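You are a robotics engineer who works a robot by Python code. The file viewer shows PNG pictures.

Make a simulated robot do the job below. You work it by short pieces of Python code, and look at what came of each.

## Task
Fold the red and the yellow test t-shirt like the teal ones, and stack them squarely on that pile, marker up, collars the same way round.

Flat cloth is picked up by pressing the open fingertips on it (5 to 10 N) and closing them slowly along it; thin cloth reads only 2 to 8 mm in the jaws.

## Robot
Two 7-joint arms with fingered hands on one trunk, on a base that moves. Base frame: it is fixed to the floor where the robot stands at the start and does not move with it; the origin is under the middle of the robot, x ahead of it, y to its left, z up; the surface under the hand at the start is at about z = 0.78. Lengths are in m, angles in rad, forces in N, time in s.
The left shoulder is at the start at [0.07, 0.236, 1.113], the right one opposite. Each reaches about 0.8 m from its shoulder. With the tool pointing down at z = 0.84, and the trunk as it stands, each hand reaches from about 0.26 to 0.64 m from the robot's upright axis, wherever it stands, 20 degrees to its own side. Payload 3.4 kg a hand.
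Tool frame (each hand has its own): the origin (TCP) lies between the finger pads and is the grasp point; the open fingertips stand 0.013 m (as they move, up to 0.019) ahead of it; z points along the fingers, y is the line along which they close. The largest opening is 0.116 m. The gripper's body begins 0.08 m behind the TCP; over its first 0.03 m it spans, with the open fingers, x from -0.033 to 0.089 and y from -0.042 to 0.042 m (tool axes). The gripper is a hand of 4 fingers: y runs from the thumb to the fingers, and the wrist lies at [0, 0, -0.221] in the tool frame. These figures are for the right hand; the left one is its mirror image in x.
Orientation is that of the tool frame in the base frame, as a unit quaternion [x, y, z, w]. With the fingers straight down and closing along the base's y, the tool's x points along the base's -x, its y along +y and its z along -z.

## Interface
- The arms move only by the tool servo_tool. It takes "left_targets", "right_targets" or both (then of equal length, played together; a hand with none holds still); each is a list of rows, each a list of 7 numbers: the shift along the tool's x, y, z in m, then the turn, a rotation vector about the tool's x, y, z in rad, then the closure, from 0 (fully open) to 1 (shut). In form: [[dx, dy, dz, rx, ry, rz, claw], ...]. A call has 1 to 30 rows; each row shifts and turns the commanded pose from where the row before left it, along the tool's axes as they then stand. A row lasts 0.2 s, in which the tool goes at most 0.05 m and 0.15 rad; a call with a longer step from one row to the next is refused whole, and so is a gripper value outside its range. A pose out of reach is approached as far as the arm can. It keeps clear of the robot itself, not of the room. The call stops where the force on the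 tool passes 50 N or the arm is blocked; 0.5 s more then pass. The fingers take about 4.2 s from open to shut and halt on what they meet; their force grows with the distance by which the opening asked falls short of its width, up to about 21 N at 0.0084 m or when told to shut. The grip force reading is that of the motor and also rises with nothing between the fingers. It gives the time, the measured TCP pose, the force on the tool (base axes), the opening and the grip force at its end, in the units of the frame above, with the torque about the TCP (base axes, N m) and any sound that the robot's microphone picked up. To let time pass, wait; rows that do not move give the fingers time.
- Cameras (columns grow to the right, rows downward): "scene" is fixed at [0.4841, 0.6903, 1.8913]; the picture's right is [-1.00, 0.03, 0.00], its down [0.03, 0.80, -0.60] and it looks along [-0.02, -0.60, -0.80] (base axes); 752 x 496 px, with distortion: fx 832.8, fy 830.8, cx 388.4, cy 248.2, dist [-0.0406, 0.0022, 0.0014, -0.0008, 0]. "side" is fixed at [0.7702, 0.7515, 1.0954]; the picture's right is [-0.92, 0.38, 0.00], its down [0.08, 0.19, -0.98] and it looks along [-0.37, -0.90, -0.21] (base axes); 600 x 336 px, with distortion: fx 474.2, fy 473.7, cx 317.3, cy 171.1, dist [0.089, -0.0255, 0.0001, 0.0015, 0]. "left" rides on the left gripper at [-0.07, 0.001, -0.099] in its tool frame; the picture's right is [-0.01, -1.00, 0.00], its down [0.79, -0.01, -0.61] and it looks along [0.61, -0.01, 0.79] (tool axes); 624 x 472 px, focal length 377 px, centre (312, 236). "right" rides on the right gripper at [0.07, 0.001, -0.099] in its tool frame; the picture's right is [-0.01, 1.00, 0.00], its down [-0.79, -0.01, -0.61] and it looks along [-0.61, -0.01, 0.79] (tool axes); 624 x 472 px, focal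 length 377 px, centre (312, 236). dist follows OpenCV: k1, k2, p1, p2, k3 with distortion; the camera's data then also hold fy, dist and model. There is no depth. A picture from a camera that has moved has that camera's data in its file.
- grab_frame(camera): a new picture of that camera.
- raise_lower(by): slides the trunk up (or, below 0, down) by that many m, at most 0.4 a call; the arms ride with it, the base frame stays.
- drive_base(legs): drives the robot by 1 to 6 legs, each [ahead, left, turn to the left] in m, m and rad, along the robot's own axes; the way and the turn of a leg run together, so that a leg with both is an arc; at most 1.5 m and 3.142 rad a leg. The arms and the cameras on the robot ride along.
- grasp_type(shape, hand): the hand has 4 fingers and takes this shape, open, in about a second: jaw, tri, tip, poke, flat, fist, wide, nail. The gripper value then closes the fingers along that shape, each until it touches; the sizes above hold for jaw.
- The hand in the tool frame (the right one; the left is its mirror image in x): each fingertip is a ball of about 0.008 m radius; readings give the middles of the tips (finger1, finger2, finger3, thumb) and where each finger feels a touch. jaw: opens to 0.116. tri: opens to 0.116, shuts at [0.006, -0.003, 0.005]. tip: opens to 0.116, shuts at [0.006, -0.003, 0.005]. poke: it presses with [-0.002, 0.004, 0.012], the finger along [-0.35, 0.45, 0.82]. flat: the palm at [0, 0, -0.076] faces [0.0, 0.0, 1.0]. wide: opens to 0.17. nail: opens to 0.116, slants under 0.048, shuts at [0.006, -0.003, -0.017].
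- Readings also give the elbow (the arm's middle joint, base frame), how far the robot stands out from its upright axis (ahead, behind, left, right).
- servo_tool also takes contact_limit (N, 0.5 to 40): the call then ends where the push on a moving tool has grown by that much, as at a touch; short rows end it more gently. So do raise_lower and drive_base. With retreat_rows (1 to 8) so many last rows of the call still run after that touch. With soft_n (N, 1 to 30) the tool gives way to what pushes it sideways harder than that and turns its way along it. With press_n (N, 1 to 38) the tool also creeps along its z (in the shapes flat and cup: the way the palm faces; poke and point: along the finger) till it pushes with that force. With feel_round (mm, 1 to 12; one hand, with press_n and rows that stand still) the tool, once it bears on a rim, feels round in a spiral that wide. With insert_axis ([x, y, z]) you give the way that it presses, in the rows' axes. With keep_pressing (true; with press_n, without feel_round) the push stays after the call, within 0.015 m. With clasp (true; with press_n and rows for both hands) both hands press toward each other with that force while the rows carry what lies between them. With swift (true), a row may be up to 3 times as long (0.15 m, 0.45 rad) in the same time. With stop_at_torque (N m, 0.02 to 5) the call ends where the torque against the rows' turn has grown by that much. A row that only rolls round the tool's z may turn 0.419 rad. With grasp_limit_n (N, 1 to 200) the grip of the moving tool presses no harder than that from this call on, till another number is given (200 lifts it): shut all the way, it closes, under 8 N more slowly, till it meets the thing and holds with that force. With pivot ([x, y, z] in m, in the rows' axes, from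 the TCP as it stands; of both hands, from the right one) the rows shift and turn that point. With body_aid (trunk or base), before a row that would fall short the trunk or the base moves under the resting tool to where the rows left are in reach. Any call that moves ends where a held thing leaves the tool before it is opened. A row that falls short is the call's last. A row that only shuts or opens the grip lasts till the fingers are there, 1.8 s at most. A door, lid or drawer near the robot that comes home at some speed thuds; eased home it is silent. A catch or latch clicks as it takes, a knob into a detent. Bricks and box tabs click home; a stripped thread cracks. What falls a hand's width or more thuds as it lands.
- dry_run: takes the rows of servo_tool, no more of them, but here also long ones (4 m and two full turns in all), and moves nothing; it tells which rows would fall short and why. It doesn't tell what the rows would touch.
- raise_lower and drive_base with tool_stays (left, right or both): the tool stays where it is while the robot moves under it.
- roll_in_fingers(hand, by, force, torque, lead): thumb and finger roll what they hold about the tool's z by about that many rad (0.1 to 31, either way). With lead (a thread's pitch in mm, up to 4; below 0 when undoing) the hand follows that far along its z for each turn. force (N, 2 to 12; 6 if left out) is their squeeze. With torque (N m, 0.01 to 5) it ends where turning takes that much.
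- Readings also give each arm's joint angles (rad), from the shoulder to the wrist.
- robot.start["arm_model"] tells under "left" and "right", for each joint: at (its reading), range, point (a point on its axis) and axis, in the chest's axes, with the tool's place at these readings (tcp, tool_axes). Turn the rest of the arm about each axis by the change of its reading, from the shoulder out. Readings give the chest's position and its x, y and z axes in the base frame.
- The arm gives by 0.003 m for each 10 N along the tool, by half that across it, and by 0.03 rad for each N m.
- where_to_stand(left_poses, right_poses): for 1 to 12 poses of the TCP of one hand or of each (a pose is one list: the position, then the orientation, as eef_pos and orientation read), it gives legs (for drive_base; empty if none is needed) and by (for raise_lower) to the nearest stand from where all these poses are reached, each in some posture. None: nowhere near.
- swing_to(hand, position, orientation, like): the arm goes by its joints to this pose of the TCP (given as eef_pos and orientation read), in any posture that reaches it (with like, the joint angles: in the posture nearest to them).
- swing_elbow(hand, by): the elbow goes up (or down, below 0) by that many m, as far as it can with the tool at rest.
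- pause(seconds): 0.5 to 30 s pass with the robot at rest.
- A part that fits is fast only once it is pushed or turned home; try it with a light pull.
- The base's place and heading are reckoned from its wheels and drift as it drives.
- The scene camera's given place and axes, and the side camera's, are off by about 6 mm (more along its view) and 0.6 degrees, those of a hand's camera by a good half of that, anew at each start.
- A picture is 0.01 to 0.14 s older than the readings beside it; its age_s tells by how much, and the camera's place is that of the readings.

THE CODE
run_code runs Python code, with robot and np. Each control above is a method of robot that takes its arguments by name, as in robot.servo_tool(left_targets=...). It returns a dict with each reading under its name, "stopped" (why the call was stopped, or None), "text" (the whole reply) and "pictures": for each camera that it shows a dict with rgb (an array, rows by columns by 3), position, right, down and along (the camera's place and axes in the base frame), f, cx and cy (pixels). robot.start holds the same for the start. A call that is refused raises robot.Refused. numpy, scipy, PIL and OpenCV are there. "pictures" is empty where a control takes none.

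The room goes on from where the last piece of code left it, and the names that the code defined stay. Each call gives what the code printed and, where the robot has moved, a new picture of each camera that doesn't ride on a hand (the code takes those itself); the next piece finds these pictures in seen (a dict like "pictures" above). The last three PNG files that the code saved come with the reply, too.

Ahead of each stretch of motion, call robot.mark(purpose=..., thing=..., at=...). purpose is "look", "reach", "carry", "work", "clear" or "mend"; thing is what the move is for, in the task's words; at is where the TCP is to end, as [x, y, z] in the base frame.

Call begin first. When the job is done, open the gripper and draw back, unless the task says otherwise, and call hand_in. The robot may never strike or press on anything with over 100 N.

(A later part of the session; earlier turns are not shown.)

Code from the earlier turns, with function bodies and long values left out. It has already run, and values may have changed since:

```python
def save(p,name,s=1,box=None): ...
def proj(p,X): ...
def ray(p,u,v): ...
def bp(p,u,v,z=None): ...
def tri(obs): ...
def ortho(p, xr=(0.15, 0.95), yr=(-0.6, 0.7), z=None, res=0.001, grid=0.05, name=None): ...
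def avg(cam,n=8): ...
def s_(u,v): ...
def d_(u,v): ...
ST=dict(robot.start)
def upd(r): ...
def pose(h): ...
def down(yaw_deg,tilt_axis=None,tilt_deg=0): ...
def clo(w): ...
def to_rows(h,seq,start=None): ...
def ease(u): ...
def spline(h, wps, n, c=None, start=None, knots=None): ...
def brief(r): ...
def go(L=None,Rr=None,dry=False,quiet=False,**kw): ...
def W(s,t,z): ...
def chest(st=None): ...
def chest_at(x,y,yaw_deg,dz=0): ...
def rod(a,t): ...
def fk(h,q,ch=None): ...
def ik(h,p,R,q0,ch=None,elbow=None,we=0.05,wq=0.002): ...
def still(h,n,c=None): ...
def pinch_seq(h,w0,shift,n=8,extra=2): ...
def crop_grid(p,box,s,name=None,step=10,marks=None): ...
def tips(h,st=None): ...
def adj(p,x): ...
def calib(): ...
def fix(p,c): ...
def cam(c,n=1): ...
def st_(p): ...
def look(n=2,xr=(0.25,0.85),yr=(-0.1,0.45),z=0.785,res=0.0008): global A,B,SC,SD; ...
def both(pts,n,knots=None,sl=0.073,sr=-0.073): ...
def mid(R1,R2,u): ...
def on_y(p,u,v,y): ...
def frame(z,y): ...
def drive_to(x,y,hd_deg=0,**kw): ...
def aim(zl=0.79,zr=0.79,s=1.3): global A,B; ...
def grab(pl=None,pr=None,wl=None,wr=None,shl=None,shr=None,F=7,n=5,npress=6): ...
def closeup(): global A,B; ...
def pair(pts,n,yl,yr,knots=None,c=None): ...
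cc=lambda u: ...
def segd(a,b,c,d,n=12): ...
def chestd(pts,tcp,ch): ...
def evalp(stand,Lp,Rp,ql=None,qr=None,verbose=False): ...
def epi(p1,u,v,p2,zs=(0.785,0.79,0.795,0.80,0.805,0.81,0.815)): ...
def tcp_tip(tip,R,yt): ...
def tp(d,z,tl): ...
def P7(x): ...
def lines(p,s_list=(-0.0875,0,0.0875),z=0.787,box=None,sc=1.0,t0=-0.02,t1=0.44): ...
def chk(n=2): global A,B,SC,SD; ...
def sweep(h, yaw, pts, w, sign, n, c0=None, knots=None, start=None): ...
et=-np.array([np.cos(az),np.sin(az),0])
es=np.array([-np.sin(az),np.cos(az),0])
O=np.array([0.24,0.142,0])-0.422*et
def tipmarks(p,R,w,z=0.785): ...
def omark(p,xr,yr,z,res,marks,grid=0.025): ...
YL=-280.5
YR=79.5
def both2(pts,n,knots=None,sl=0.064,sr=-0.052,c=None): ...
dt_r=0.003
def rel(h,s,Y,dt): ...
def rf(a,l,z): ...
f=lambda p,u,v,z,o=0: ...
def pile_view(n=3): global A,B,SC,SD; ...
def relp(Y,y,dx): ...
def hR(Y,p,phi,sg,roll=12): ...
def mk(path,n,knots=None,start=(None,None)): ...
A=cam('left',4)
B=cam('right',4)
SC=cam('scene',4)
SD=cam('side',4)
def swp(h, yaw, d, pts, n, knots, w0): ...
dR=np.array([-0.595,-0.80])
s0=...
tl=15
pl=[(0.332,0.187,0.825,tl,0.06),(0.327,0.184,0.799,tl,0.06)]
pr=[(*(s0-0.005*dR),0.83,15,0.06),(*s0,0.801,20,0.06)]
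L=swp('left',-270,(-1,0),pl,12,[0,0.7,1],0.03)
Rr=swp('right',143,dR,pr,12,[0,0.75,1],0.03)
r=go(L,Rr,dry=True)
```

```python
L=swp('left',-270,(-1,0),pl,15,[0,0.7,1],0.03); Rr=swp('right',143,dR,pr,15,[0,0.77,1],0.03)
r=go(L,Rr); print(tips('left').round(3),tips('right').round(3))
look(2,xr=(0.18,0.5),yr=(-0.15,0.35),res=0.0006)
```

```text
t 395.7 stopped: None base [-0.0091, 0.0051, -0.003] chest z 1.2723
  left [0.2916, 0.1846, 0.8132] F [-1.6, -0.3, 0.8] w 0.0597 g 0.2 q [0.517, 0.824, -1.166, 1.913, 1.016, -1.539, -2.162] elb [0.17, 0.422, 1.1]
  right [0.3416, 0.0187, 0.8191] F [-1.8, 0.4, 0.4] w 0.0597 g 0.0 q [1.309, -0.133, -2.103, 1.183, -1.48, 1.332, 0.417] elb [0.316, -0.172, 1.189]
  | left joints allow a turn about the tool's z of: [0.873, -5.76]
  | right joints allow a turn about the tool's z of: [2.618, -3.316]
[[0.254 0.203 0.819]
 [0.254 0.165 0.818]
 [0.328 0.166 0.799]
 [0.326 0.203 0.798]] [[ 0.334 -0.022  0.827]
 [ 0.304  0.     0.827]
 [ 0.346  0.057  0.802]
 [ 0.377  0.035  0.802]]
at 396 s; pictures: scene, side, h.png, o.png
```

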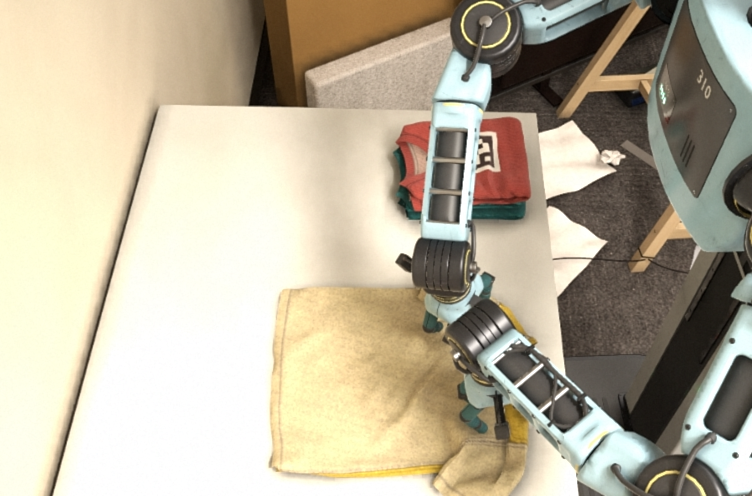

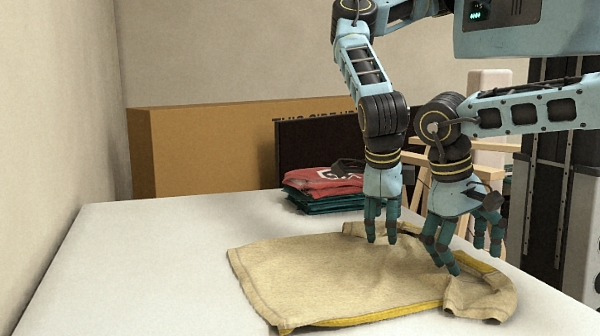

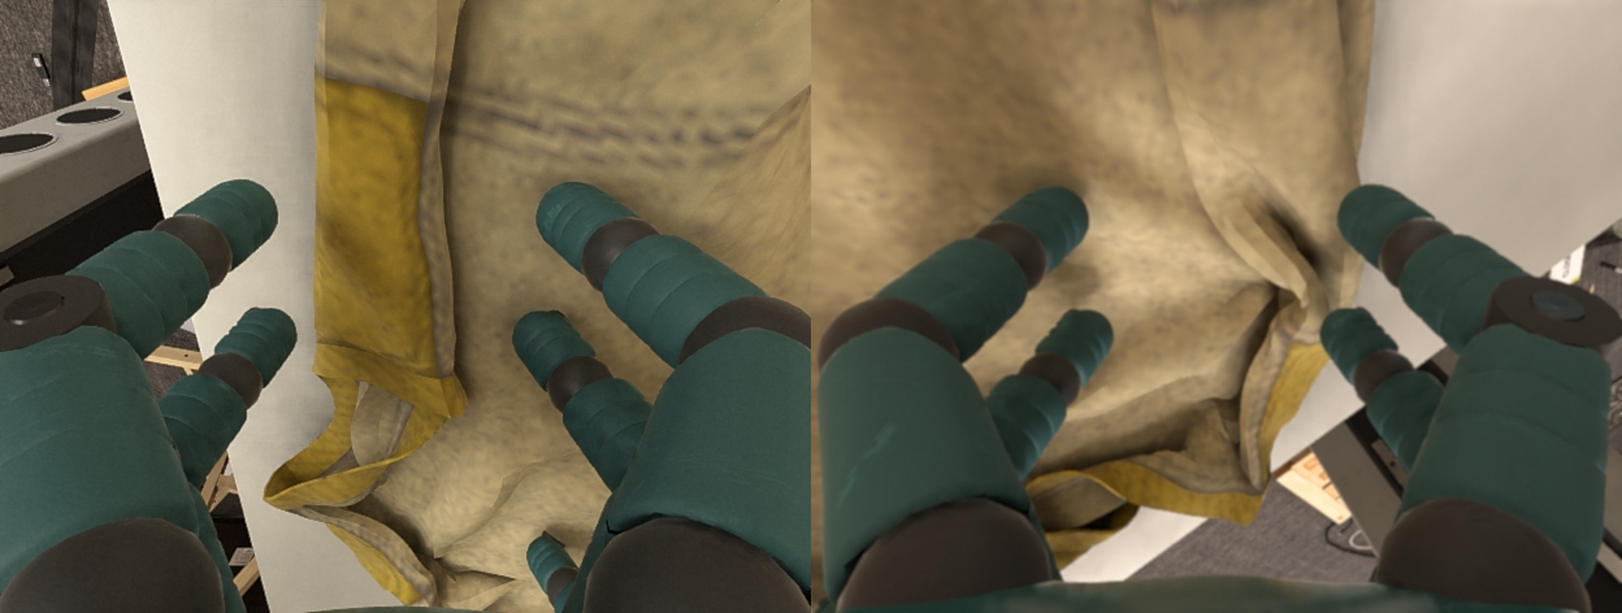

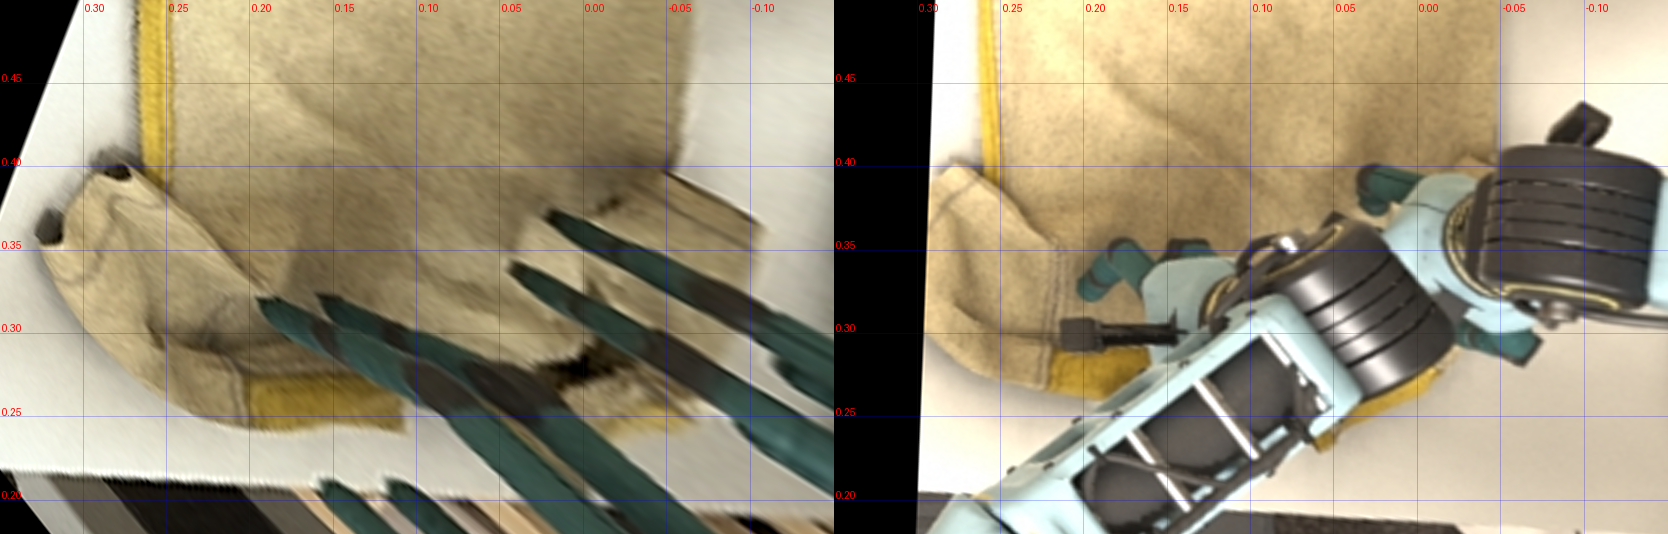

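```python
pl=[(0.30,0.184,0.797,15,0.06),(0.265,0.184,0.798,15,0.06),(0.232,0.184,0.801,12,0.05),(0.215,0.184,0.806,10,0.045)]
pr=[(*(s0+0.035*dR),0.798,20,0.06),(*(s0+0.085*dR),0.798,20,0.06),(*(s0+0.135*dR),0.800,20,0.05),(*(s0+0.16*dR),0.806,18,0.045)]
kn=[0,0.23,0.53,0.84,1]
L=swp('left',-270,(-1,0),pl,14,kn,0.06); Rr=swp('right',143,dR,pr,14,kn,0.06)
r=go(L,Rr,dry=True)
if 'every row is in reach' in r['text']:
    robot.mark(purpose="work",thing="yellow test t-shirt",at=[float(v) for v in L[-1][0]])
    r=go(L,Rr); print(tips('left').round(3),tips('right').round(3))
    look(2,xr=(0.15,0.5),yr=(-0.18,0.35),res=0.0006)
```

```text
left_targets n 14 max step 0.013 0.018
right_targets n 14 max step 0.019 0.012
every row is in reach
left fingertips at the last pose, as now bent (base frame): [[0.147, 0.203, 0.818], [0.147, 0.165, 0.818], [0.222, 0.165, 0.805], [0.222, 0.203, 0.805]]
right fingertips at the last pose, as now bent (base frame): [[0.242, -0.147, 0.827], [0.212, -0.124, 0.827], [0.255, -0.067, 0.804], [0.286, -0.089, 0.804]]
t 399.1 stopped: None base [-0.0091, 0.0051, -0.003] chest z 1.272
  left [0.1858, 0.1832, 0.8167] F [-1.6, -1.1, -0.3] w 0.0445 g 0.1 q [0.316, 1.018, -1.271, 2.285, 0.747, -1.438, -1.902] elb [0.119, 0.458, 1.116]
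  right [0.2503, -0.1052, 0.8195] F [-0.9, 0.4, -0.3] w 0.0445 g 0.1 q [1.445, 0.284, -2.279, 1.923, -1.749, 1.15, 0.773] elb [0.325, -0.288, 1.22]
  | left joints allow a turn about the tool's z of: [1.222, -6.109]
  | right joints allow a turn about the tool's z of: [2.269, -3.665]
[[0.155 0.203 0.818]
 [0.156 0.164 0.818]
 [0.214 0.164 0.806]
 [0.215 0.202 0.806]] [[ 0.247 -0.14   0.825]
 [ 0.217 -0.118  0.825]
 [ 0.252 -0.072  0.805]
 [ 0.282 -0.095  0.805]]
at 399 s; pictures: scene, side, h.png, o.png
```

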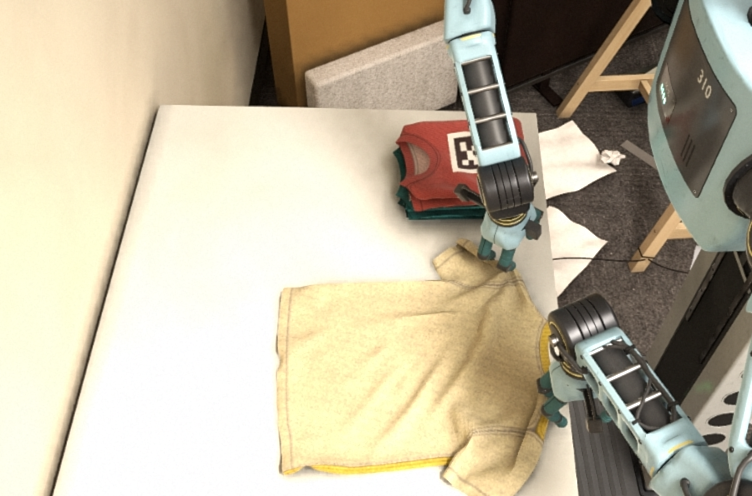

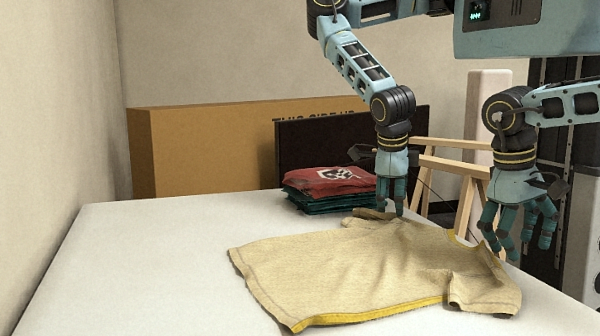

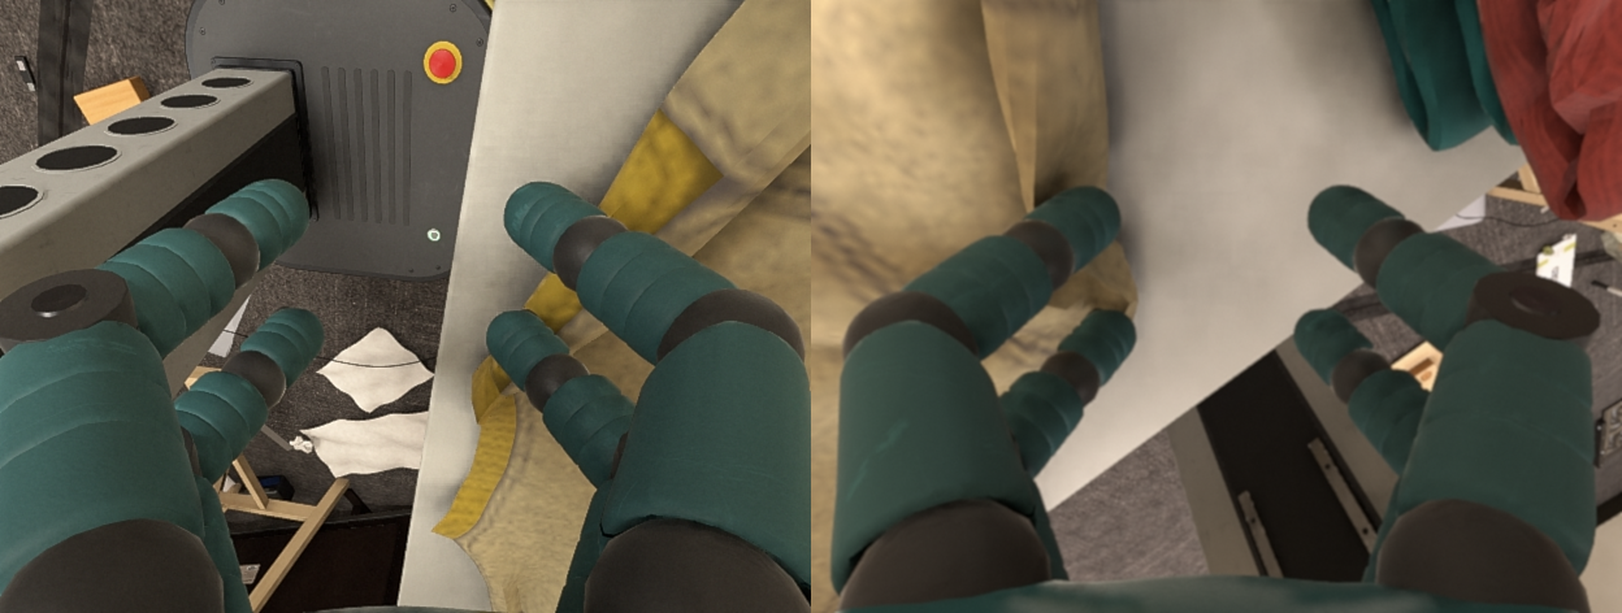

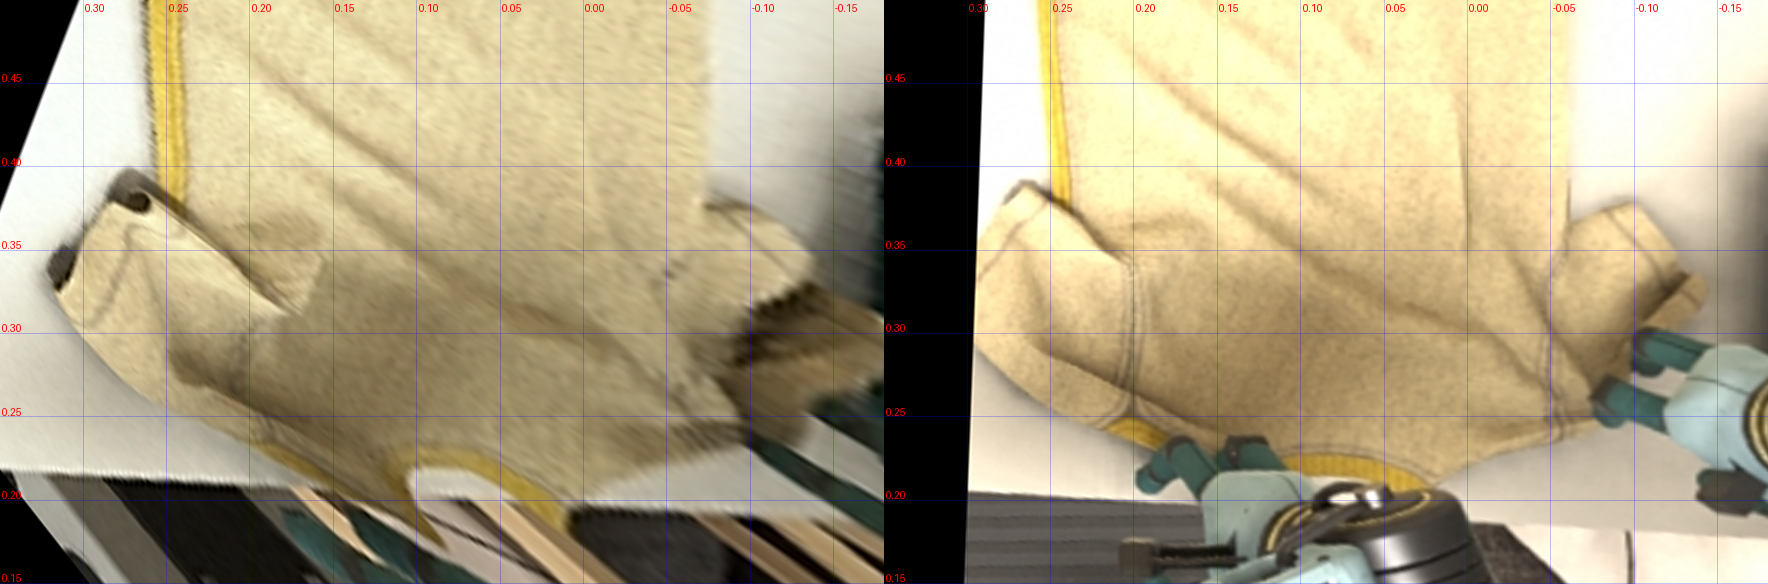

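```python
print('red frame',O,es,et,YL,YR,dt_r)
Ored,esred,etred=O.copy(),es.copy(),et.copy()
SC=cam('scene',5);SD=cam('side',4)
ortho(SC,xr=(0.17,0.67),yr=(-0.18,0.33),z=0.787,res=0.0005,grid=0.025,name='o.png')
crop_grid(SD,(215,195,535,336),5,'a.png',step=20)
import glob,os
print(sorted(glob.glob('*'))[:50])
```

```text
red frame [0.6549 0.0651 0.    ] [0.1822 0.9833 0.    ] [-0.9833  0.1822 -0.    ] -280.5 79.5 0.003
['a.png', 'a2.png', 'b.png', 'c.png', 'd.png', 'd0.png', 'fl.png', 'fl_left.png', 'fl_scene.png', 'h.png', 'l_z.png', 'left0.png', 'm.png', 'now.json', 'o.png', 'o_hand.png', 'o_scene.png', 'o_side.png', 'oa.png', 'ob.png', 'pics', 'printed.txt', 'right0.png', 's.png', 'scene0.png', 'scene_r.png', 'side_full.png', 'teal_o.png', 'teal_scene.png', 'teal_side.png', 'y0.png', 'y1.png', 'yel_side.png', 'z1.png', 'z2.png', 'z3.png']
at 399 s; pictures: o.png, a.png
```

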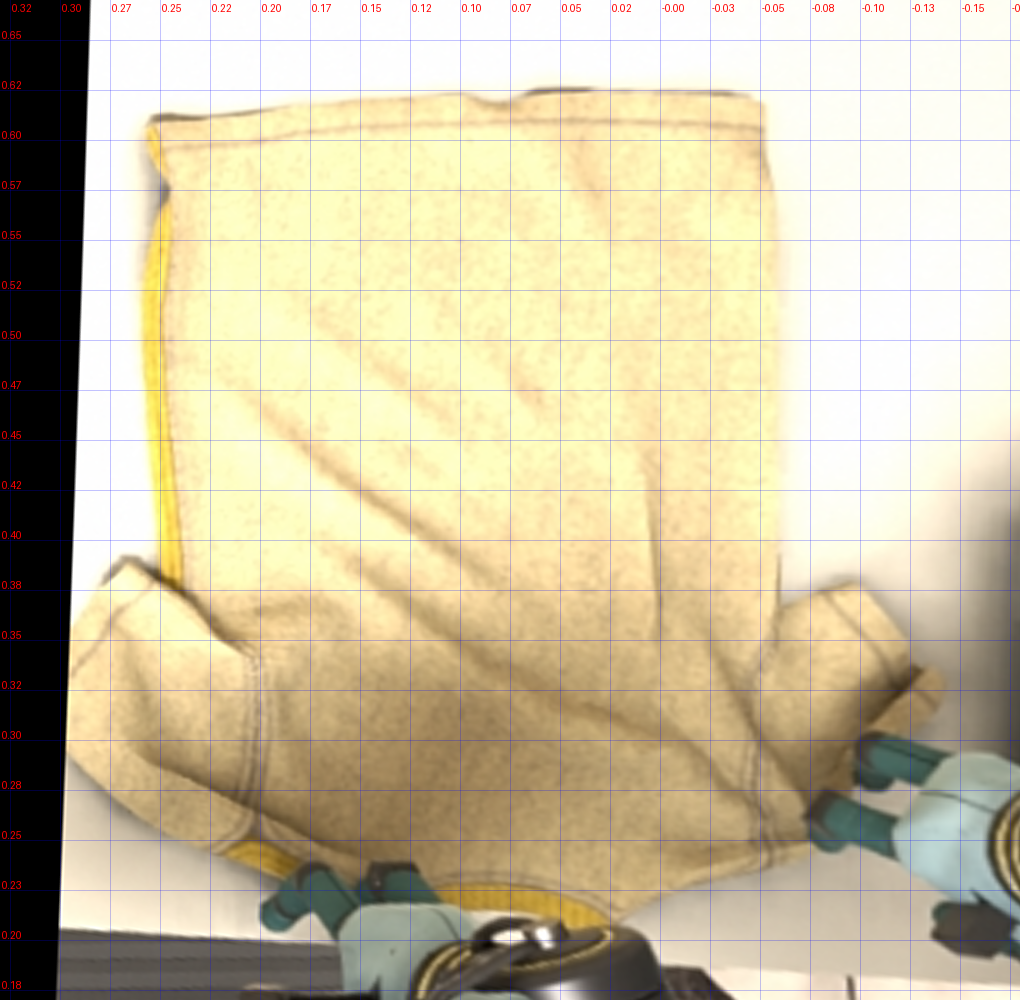

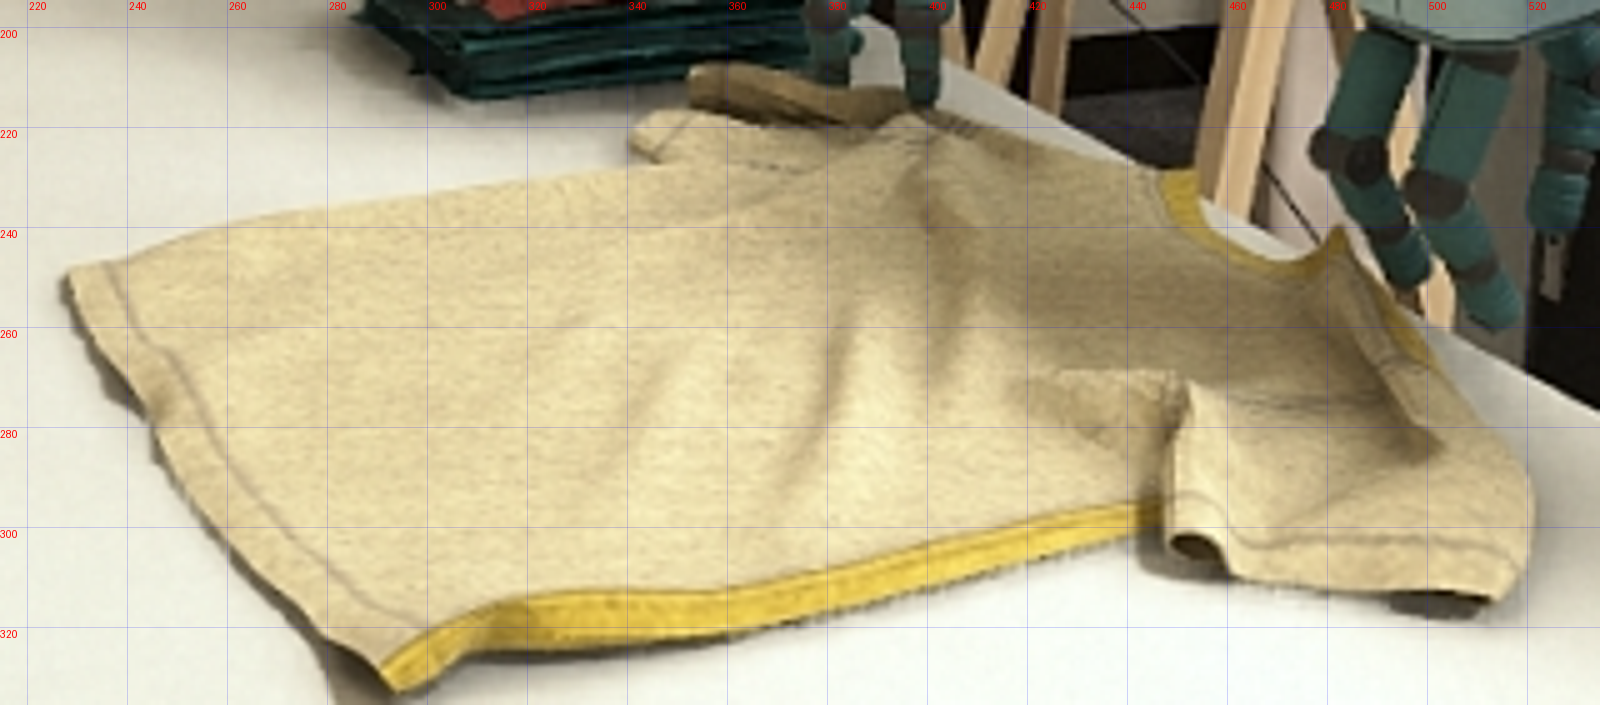

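```python
import linecache,re
keys=sorted([k for k in linecache.cache if re.match(r'code\d+$',k)],key=lambda k:int(k[4:]))
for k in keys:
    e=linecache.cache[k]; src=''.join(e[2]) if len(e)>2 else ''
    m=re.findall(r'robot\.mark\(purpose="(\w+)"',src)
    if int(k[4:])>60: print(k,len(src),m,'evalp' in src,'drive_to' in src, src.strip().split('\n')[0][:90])
print([l for l in ST['text'].split('\n') if 'stands' in l])
```

```text
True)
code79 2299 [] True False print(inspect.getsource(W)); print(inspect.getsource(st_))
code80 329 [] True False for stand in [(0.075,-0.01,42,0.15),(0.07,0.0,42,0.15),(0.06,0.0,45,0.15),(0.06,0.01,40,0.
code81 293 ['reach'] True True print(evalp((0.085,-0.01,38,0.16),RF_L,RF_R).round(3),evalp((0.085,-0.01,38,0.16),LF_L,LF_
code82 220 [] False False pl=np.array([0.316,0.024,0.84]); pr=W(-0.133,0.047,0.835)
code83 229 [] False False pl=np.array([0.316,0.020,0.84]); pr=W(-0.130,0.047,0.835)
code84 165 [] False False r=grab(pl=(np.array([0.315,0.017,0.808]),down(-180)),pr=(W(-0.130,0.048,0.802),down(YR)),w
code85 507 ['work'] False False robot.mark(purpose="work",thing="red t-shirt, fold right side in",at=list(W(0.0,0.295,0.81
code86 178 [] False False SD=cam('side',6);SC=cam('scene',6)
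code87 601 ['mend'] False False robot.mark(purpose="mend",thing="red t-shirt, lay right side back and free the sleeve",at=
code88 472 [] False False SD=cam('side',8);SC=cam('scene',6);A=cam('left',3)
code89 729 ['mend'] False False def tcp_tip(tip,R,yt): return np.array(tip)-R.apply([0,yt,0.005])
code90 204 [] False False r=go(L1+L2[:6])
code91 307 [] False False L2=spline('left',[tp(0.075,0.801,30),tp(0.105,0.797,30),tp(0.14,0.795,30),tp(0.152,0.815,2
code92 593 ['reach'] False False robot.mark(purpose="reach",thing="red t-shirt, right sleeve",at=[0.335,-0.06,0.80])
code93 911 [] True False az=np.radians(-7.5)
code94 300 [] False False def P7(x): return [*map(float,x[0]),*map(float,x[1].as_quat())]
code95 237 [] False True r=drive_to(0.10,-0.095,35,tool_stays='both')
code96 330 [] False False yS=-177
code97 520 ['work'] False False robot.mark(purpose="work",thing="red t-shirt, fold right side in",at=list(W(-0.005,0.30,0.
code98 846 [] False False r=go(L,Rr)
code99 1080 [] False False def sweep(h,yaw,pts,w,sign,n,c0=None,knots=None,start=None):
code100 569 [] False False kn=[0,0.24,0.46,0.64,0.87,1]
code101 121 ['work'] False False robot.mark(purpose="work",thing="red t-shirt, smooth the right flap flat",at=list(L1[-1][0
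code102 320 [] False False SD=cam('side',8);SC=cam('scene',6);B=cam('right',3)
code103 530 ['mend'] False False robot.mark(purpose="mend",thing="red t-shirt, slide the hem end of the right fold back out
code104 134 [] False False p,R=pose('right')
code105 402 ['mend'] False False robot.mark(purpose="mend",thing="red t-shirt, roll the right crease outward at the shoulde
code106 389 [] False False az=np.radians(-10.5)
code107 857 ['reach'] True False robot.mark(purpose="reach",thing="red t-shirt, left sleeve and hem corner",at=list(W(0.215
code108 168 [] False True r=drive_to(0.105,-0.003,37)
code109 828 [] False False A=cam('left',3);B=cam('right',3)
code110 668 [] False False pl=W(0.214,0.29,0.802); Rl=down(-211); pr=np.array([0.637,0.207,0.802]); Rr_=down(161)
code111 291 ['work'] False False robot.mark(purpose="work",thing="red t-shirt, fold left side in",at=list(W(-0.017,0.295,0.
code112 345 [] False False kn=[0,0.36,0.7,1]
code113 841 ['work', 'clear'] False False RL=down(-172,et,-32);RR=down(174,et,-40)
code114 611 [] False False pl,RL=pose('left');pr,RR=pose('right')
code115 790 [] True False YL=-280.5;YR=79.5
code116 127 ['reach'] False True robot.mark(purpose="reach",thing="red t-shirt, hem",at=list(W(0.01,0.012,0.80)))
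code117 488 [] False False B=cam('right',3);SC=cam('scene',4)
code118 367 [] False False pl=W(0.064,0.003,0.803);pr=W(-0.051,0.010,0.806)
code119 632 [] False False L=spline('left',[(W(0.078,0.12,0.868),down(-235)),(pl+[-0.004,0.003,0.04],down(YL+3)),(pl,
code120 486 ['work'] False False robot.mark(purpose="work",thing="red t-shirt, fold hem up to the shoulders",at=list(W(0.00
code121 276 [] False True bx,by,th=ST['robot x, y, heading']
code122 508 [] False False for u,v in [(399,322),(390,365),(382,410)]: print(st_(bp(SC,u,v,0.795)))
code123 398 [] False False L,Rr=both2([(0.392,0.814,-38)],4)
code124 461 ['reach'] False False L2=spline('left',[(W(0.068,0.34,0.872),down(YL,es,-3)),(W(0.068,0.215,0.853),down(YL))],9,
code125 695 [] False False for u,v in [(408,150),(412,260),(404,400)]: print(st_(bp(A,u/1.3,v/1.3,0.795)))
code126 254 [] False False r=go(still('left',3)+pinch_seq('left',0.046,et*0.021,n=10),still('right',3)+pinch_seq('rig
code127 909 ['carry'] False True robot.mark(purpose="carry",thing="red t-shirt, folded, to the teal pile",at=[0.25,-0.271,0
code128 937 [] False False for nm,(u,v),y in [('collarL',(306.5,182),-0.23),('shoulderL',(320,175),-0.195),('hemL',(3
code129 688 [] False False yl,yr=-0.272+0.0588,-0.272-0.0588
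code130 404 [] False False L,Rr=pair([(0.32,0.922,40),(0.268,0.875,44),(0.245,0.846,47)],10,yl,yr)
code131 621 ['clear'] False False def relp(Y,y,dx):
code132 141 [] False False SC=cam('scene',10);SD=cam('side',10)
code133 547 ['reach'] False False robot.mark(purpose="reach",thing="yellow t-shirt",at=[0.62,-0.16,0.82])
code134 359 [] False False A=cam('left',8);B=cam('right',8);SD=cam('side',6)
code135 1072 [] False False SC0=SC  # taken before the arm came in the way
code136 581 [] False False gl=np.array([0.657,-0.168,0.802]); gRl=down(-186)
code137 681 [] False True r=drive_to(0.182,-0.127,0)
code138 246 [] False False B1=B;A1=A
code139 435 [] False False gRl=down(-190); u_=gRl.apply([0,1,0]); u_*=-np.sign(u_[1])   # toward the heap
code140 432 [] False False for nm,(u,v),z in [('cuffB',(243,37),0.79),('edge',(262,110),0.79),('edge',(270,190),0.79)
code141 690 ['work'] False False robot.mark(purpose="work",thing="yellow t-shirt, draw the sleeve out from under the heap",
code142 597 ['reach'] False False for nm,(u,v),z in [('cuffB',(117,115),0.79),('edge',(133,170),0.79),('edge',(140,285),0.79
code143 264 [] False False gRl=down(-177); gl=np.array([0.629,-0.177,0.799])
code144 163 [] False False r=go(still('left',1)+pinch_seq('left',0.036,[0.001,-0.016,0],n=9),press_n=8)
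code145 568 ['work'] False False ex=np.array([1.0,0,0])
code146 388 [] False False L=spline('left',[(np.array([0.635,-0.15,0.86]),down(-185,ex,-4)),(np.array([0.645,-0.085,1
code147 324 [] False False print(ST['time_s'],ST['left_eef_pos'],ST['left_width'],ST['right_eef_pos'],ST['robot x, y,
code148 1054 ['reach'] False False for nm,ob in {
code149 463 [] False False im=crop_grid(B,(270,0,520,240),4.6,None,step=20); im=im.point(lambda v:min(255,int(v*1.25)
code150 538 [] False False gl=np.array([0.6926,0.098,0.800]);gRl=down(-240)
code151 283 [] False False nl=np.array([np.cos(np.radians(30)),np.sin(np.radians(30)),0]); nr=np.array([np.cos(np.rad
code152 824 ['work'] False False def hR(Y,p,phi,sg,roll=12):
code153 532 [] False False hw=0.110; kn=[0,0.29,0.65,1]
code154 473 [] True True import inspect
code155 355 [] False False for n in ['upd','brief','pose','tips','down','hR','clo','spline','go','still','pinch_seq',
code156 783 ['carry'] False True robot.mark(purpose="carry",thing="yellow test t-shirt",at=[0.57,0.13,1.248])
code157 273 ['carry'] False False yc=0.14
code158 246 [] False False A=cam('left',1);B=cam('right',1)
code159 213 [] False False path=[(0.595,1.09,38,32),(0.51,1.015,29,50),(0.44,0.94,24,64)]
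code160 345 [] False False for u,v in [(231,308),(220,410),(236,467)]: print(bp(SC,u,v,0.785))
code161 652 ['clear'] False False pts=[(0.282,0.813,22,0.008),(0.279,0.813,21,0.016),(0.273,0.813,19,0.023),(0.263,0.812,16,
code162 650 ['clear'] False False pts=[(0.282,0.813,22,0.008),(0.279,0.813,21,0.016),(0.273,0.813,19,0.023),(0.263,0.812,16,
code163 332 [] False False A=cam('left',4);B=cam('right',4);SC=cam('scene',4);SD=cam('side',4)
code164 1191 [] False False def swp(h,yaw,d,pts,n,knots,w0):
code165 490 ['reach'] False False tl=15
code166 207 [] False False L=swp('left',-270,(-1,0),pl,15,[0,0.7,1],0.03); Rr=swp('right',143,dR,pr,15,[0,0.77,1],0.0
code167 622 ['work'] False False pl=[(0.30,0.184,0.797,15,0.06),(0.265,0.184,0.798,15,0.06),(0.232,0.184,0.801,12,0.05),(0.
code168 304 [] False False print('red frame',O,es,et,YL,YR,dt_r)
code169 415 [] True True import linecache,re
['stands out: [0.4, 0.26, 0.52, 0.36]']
at 399 s; pictures: none, as the robot has not moved
```

```python
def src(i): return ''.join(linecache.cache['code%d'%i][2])
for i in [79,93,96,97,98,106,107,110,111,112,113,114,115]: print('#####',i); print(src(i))
```

```text
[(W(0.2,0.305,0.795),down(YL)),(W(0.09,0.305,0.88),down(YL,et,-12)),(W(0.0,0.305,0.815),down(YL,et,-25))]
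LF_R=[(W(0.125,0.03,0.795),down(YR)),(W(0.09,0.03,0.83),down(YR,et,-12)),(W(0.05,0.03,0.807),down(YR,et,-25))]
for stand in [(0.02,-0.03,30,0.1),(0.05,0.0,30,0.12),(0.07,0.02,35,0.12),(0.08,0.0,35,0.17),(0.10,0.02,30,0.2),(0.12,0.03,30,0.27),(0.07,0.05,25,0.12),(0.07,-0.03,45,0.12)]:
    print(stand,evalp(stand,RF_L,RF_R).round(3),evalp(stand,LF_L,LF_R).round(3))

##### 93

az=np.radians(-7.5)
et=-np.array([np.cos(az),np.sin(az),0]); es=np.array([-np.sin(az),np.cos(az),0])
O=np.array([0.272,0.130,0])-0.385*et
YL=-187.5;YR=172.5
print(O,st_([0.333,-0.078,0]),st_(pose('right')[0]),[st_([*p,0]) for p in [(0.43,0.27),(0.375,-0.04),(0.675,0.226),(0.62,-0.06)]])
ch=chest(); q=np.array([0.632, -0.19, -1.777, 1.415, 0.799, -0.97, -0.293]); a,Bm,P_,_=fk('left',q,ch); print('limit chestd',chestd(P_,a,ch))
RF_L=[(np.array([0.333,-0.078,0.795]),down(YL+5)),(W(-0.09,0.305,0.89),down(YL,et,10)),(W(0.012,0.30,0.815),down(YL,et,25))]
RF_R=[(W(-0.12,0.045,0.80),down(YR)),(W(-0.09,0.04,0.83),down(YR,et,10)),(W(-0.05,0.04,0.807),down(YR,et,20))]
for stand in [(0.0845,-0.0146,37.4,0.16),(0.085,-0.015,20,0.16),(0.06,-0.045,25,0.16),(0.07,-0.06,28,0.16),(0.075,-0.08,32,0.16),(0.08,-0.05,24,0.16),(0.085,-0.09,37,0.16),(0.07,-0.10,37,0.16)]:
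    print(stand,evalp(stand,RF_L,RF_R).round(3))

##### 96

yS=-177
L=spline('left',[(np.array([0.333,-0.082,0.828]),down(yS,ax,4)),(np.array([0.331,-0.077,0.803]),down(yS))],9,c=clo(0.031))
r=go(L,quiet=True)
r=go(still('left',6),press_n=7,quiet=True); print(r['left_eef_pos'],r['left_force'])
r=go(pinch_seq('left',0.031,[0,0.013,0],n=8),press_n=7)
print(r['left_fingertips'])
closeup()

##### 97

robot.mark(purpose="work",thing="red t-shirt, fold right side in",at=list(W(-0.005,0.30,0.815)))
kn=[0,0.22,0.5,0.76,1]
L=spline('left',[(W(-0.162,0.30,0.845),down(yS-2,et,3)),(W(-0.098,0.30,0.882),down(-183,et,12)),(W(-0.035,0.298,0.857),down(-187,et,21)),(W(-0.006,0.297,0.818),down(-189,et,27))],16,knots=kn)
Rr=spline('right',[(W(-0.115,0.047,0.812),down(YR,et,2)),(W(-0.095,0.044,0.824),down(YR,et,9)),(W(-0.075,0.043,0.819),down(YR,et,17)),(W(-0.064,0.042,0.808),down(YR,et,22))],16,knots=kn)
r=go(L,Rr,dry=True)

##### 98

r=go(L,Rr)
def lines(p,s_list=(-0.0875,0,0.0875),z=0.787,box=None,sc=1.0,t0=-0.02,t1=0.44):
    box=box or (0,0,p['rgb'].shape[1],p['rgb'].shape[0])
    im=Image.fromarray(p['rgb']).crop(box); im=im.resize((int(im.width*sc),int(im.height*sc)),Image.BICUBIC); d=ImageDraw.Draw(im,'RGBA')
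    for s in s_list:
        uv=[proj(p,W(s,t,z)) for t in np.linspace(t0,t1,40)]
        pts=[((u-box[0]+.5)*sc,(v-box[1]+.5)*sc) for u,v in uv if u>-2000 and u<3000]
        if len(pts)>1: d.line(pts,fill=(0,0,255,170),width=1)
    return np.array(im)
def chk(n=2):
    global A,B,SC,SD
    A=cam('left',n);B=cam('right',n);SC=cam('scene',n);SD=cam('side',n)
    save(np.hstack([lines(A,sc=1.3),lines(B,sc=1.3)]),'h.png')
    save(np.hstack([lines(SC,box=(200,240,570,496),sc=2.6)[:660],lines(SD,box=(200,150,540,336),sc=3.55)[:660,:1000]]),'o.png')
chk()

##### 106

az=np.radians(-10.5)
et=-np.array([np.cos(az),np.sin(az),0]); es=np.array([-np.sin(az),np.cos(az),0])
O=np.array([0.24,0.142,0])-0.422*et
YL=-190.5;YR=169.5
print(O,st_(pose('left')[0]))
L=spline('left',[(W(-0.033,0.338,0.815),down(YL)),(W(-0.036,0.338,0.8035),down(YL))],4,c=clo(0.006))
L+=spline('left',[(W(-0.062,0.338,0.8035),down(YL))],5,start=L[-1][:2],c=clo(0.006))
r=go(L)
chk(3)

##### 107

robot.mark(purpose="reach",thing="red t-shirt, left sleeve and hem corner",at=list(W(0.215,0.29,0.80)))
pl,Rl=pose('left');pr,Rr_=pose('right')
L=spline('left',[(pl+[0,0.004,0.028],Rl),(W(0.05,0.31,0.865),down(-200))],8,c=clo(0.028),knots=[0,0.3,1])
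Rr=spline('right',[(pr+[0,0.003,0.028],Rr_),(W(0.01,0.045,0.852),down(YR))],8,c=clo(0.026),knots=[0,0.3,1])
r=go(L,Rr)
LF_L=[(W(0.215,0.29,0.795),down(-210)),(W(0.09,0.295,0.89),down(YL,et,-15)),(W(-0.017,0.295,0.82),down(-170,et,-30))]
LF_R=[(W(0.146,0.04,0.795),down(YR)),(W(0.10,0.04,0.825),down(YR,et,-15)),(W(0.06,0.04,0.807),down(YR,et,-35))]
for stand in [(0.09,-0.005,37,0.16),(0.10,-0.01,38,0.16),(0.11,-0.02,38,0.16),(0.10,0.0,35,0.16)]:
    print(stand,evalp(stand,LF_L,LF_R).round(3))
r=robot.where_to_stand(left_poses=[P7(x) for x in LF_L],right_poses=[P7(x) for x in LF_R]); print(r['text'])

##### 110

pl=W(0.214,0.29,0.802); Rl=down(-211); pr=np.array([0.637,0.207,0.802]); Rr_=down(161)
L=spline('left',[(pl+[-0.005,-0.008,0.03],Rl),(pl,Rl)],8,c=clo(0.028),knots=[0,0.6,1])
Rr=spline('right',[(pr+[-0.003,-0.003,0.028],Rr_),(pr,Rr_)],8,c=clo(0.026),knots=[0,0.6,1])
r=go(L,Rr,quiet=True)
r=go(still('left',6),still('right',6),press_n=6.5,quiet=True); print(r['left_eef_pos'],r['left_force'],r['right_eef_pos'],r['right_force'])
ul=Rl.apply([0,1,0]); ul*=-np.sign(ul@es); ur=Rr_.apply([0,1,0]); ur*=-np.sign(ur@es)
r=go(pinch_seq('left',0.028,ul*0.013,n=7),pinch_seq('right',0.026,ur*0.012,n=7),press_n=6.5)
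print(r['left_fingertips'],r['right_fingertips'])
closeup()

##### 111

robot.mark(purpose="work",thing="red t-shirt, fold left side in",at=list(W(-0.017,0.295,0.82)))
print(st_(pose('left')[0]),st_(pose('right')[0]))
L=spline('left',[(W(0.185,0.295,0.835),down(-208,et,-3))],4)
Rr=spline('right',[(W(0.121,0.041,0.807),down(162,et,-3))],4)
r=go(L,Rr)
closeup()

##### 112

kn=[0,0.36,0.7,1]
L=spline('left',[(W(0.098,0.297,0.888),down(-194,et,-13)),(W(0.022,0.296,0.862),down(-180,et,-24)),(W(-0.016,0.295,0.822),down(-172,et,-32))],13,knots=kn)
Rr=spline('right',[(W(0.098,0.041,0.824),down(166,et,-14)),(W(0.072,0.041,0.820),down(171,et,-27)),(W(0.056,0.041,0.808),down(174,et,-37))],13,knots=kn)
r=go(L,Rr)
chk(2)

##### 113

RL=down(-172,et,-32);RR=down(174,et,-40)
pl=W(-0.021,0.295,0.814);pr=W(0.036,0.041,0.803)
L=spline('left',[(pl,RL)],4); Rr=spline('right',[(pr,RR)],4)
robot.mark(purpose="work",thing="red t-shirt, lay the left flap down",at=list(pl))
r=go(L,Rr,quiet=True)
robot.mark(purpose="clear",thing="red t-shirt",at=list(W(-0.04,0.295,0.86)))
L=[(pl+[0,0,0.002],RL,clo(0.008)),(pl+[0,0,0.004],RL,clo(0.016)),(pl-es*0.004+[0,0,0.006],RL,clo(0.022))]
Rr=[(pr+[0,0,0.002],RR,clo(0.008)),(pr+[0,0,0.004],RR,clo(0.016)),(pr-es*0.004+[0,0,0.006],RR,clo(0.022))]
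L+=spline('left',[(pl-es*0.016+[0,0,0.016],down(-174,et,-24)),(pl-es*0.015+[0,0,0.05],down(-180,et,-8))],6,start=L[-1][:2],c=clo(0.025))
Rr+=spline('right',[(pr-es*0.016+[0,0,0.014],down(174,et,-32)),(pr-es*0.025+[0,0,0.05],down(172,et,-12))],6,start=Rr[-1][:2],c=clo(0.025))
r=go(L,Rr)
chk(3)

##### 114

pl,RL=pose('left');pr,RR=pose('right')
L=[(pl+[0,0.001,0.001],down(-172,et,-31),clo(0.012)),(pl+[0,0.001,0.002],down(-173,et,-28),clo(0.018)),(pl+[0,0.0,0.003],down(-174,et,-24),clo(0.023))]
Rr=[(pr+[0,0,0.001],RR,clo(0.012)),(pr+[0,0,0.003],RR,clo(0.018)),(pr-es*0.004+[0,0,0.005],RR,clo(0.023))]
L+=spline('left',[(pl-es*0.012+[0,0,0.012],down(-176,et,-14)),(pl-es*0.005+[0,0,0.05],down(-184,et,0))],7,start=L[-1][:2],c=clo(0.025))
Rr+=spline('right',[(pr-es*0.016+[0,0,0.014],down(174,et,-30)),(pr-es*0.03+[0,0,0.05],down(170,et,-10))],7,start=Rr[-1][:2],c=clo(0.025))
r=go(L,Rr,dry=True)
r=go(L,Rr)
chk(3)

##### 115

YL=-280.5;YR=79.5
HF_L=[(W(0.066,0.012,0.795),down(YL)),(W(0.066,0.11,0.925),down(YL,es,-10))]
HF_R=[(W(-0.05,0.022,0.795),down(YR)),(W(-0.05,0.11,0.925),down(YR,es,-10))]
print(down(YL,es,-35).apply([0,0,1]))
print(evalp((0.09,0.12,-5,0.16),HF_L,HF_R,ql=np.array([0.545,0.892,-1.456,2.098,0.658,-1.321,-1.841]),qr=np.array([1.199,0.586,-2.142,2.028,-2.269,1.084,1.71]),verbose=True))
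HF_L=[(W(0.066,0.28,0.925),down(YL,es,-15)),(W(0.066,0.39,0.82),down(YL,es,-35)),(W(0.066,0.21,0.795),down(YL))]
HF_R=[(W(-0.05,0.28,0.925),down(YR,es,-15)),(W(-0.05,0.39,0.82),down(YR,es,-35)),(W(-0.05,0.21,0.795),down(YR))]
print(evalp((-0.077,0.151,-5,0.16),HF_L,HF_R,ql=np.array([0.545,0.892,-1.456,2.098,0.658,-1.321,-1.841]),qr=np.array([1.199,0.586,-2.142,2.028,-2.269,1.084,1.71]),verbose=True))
at 399 s; pictures: none, as the robot has not moved
```

```python
def setframe(ox,oy,azd):
    global O,es,et,AZ
    AZ=azd; az=np.radians(azd); et=-np.array([np.cos(az),np.sin(az),0]); es=np.array([-np.sin(az),np.cos(az),0]); O=np.array([ox,oy,0.])
setframe(0.62,0.111,3.8)
YL=-180+AZ;YR=180+AZ
def legclear(x,y,hd,leg=(0.21,-0.44),r=0.07):
    a=np.radians(hd); d=np.array(leg)-[x,y]; l=np.abs([d[0]*np.cos(a)+d[1]*np.sin(a),-d[0]*np.sin(a)+d[1]*np.cos(a)])
    return np.linalg.norm(np.maximum(l-(0.26-r),0))-r
print([round(legclear(*s),3) for s in [(0.10,-0.095,35),(0.182,-0.127,0),(0.105,-0.003,37)]])
print([st_([*p,0]) for p in [(0.352,-0.118),(0.60,-0.053),(0.611,0.255),(0.208,0.018),(0.39,0.267),(0.32,0.31)]])
RF_L=[(W(-0.204,0.285,0.795),down(YL+18)),(W(-0.098,0.29,0.885),down(YL,et,13)),(W(0.012,0.29,0.818),down(YL-15,et,28))]
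RF_R=[(W(-0.152,0.045,0.795),down(YR)),(W(-0.098,0.044,0.83),down(YR,et,13)),(W(-0.036,0.044,0.806),down(YR,et,32))]
LF_L=[(W(0.20,0.28,0.795),down(YL-20)),(W(0.098,0.285,0.888),down(YL,et,-13)),(W(-0.008,0.285,0.82),down(YL+15,et,-30))]
LF_R=[(W(0.135,0.042,0.795),down(YR)),(W(0.098,0.042,0.825),down(YR,et,-14)),(W(0.045,0.042,0.805),down(YR,et,-37))]
ql0=np.array([0.632,0.1,-1.777,1.415,0.799,-0.97,-0.293]); qr0=np.array(ST['right_joint angles'])
print('cols: errL errR chestL chestR armdist q4L(min,max) q4R(min,max)')
import time;t0=time.time()
for stand in [(0.06,-0.10,37),(0.05,-0.13,37),(0.03,-0.15,37),(0.08,-0.10,42),(0.04,-0.12,30),(0.07,-0.09,30),(0.02,-0.16,45),(0.05,-0.12,45),(0.0,-0.18,40)]:
    print(stand,round(legclear(*stand),3),evalp((*stand,0.16),RF_L,RF_R,ql=ql0).round(3))
print()
for stand in [(0.10,-0.06,45),(0.09,-0.05,40),(0.08,-0.08,48),(0.08,-0.04,37),(0.06,-0.10,37),(0.08,-0.10,42)]:
    print(stand,round(legclear(*stand),3),evalp((*stand,0.16),LF_L,LF_R,ql=ql0).round(3))
print(time.time()-t0)
```

```text
[np.float64(0.086), np.float64(0.053), np.float64(0.152)]
[array([-0.2107,  0.2826,  0.    ]), array([-0.1623,  0.0308,  0.    ]), array([ 0.1443, -0.0006,  0.    ]), array([-0.0655,  0.4173,  0.    ]), array([0.1709, 0.2192, 0.    ]), array([0.2184, 0.2862, 0.    ])]
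cols: errL errR chestL chestR armdist q4L(min,max) q4R(min,max)
(0.06, -0.1, 37) 0.102 [0.    0.023 0.071 0.145 0.215 1.131 1.767 0.203 1.493]
(0.05, -0.13, 37) 0.084 [0.    0.048 0.084 0.145 0.216 1.176 1.75  0.2   1.369]
(0.03, -0.15, 37) 0.08 [0.    0.072 0.089 0.147 0.214 1.12  1.671 0.199 1.21 ]
(0.08, -0.1, 42) 0.08 [0.    0.    0.059 0.175 0.231 1.162 1.776 0.465 1.655]
(0.04, -0.12, 30) 0.102 [0.    0.072 0.094 0.135 0.209 1.218 1.817 0.199 1.189]
(0.07, -0.09, 30) 0.113 [0.    0.036 0.083 0.131 0.214 1.261 1.905 0.201 1.422]
(0.02, -0.16, 45) 0.072 [0.014 0.055 0.064 0.165 0.214 1.024 1.47  0.2   1.311]
(0.05, -0.12, 45) 0.079 [0.015 0.013 0.058 0.162 0.215 1.113 1.606 0.207 1.546]
(0.0, -0.18, 40) 0.074 [0.    0.098 0.086 0.157 0.182 0.928 1.469 0.199 1.006]

(0.1, -0.06, 45) 0.086 [0.    0.    0.085 0.209 0.239 1.363 1.861 0.813 1.605]
(0.09, -0.05, 40) 0.116 [0.    0.    0.091 0.181 0.233 1.358 1.894 0.592 1.514]
(0.08, -0.08, 48) 0.077 [0.    0.    0.089 0.203 0.236 1.267 1.726 0.639 1.536]
(0.08, -0.04, 37) 0.138 [0.    0.001 0.093 0.16  0.227 1.326 1.895 0.39  1.449]
(0.06, -0.1, 37) 0.102 [0.    0.054 0.116 0.142 0.217 1.38  1.827 0.201 1.177]
(0.08, -0.1, 42) 0.08 [0.    0.025 0.108 0.148 0.231 1.397 1.826 0.205 1.372]
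5.392744779586792
at 399 s; pictures: none, as the robot has not moved
```

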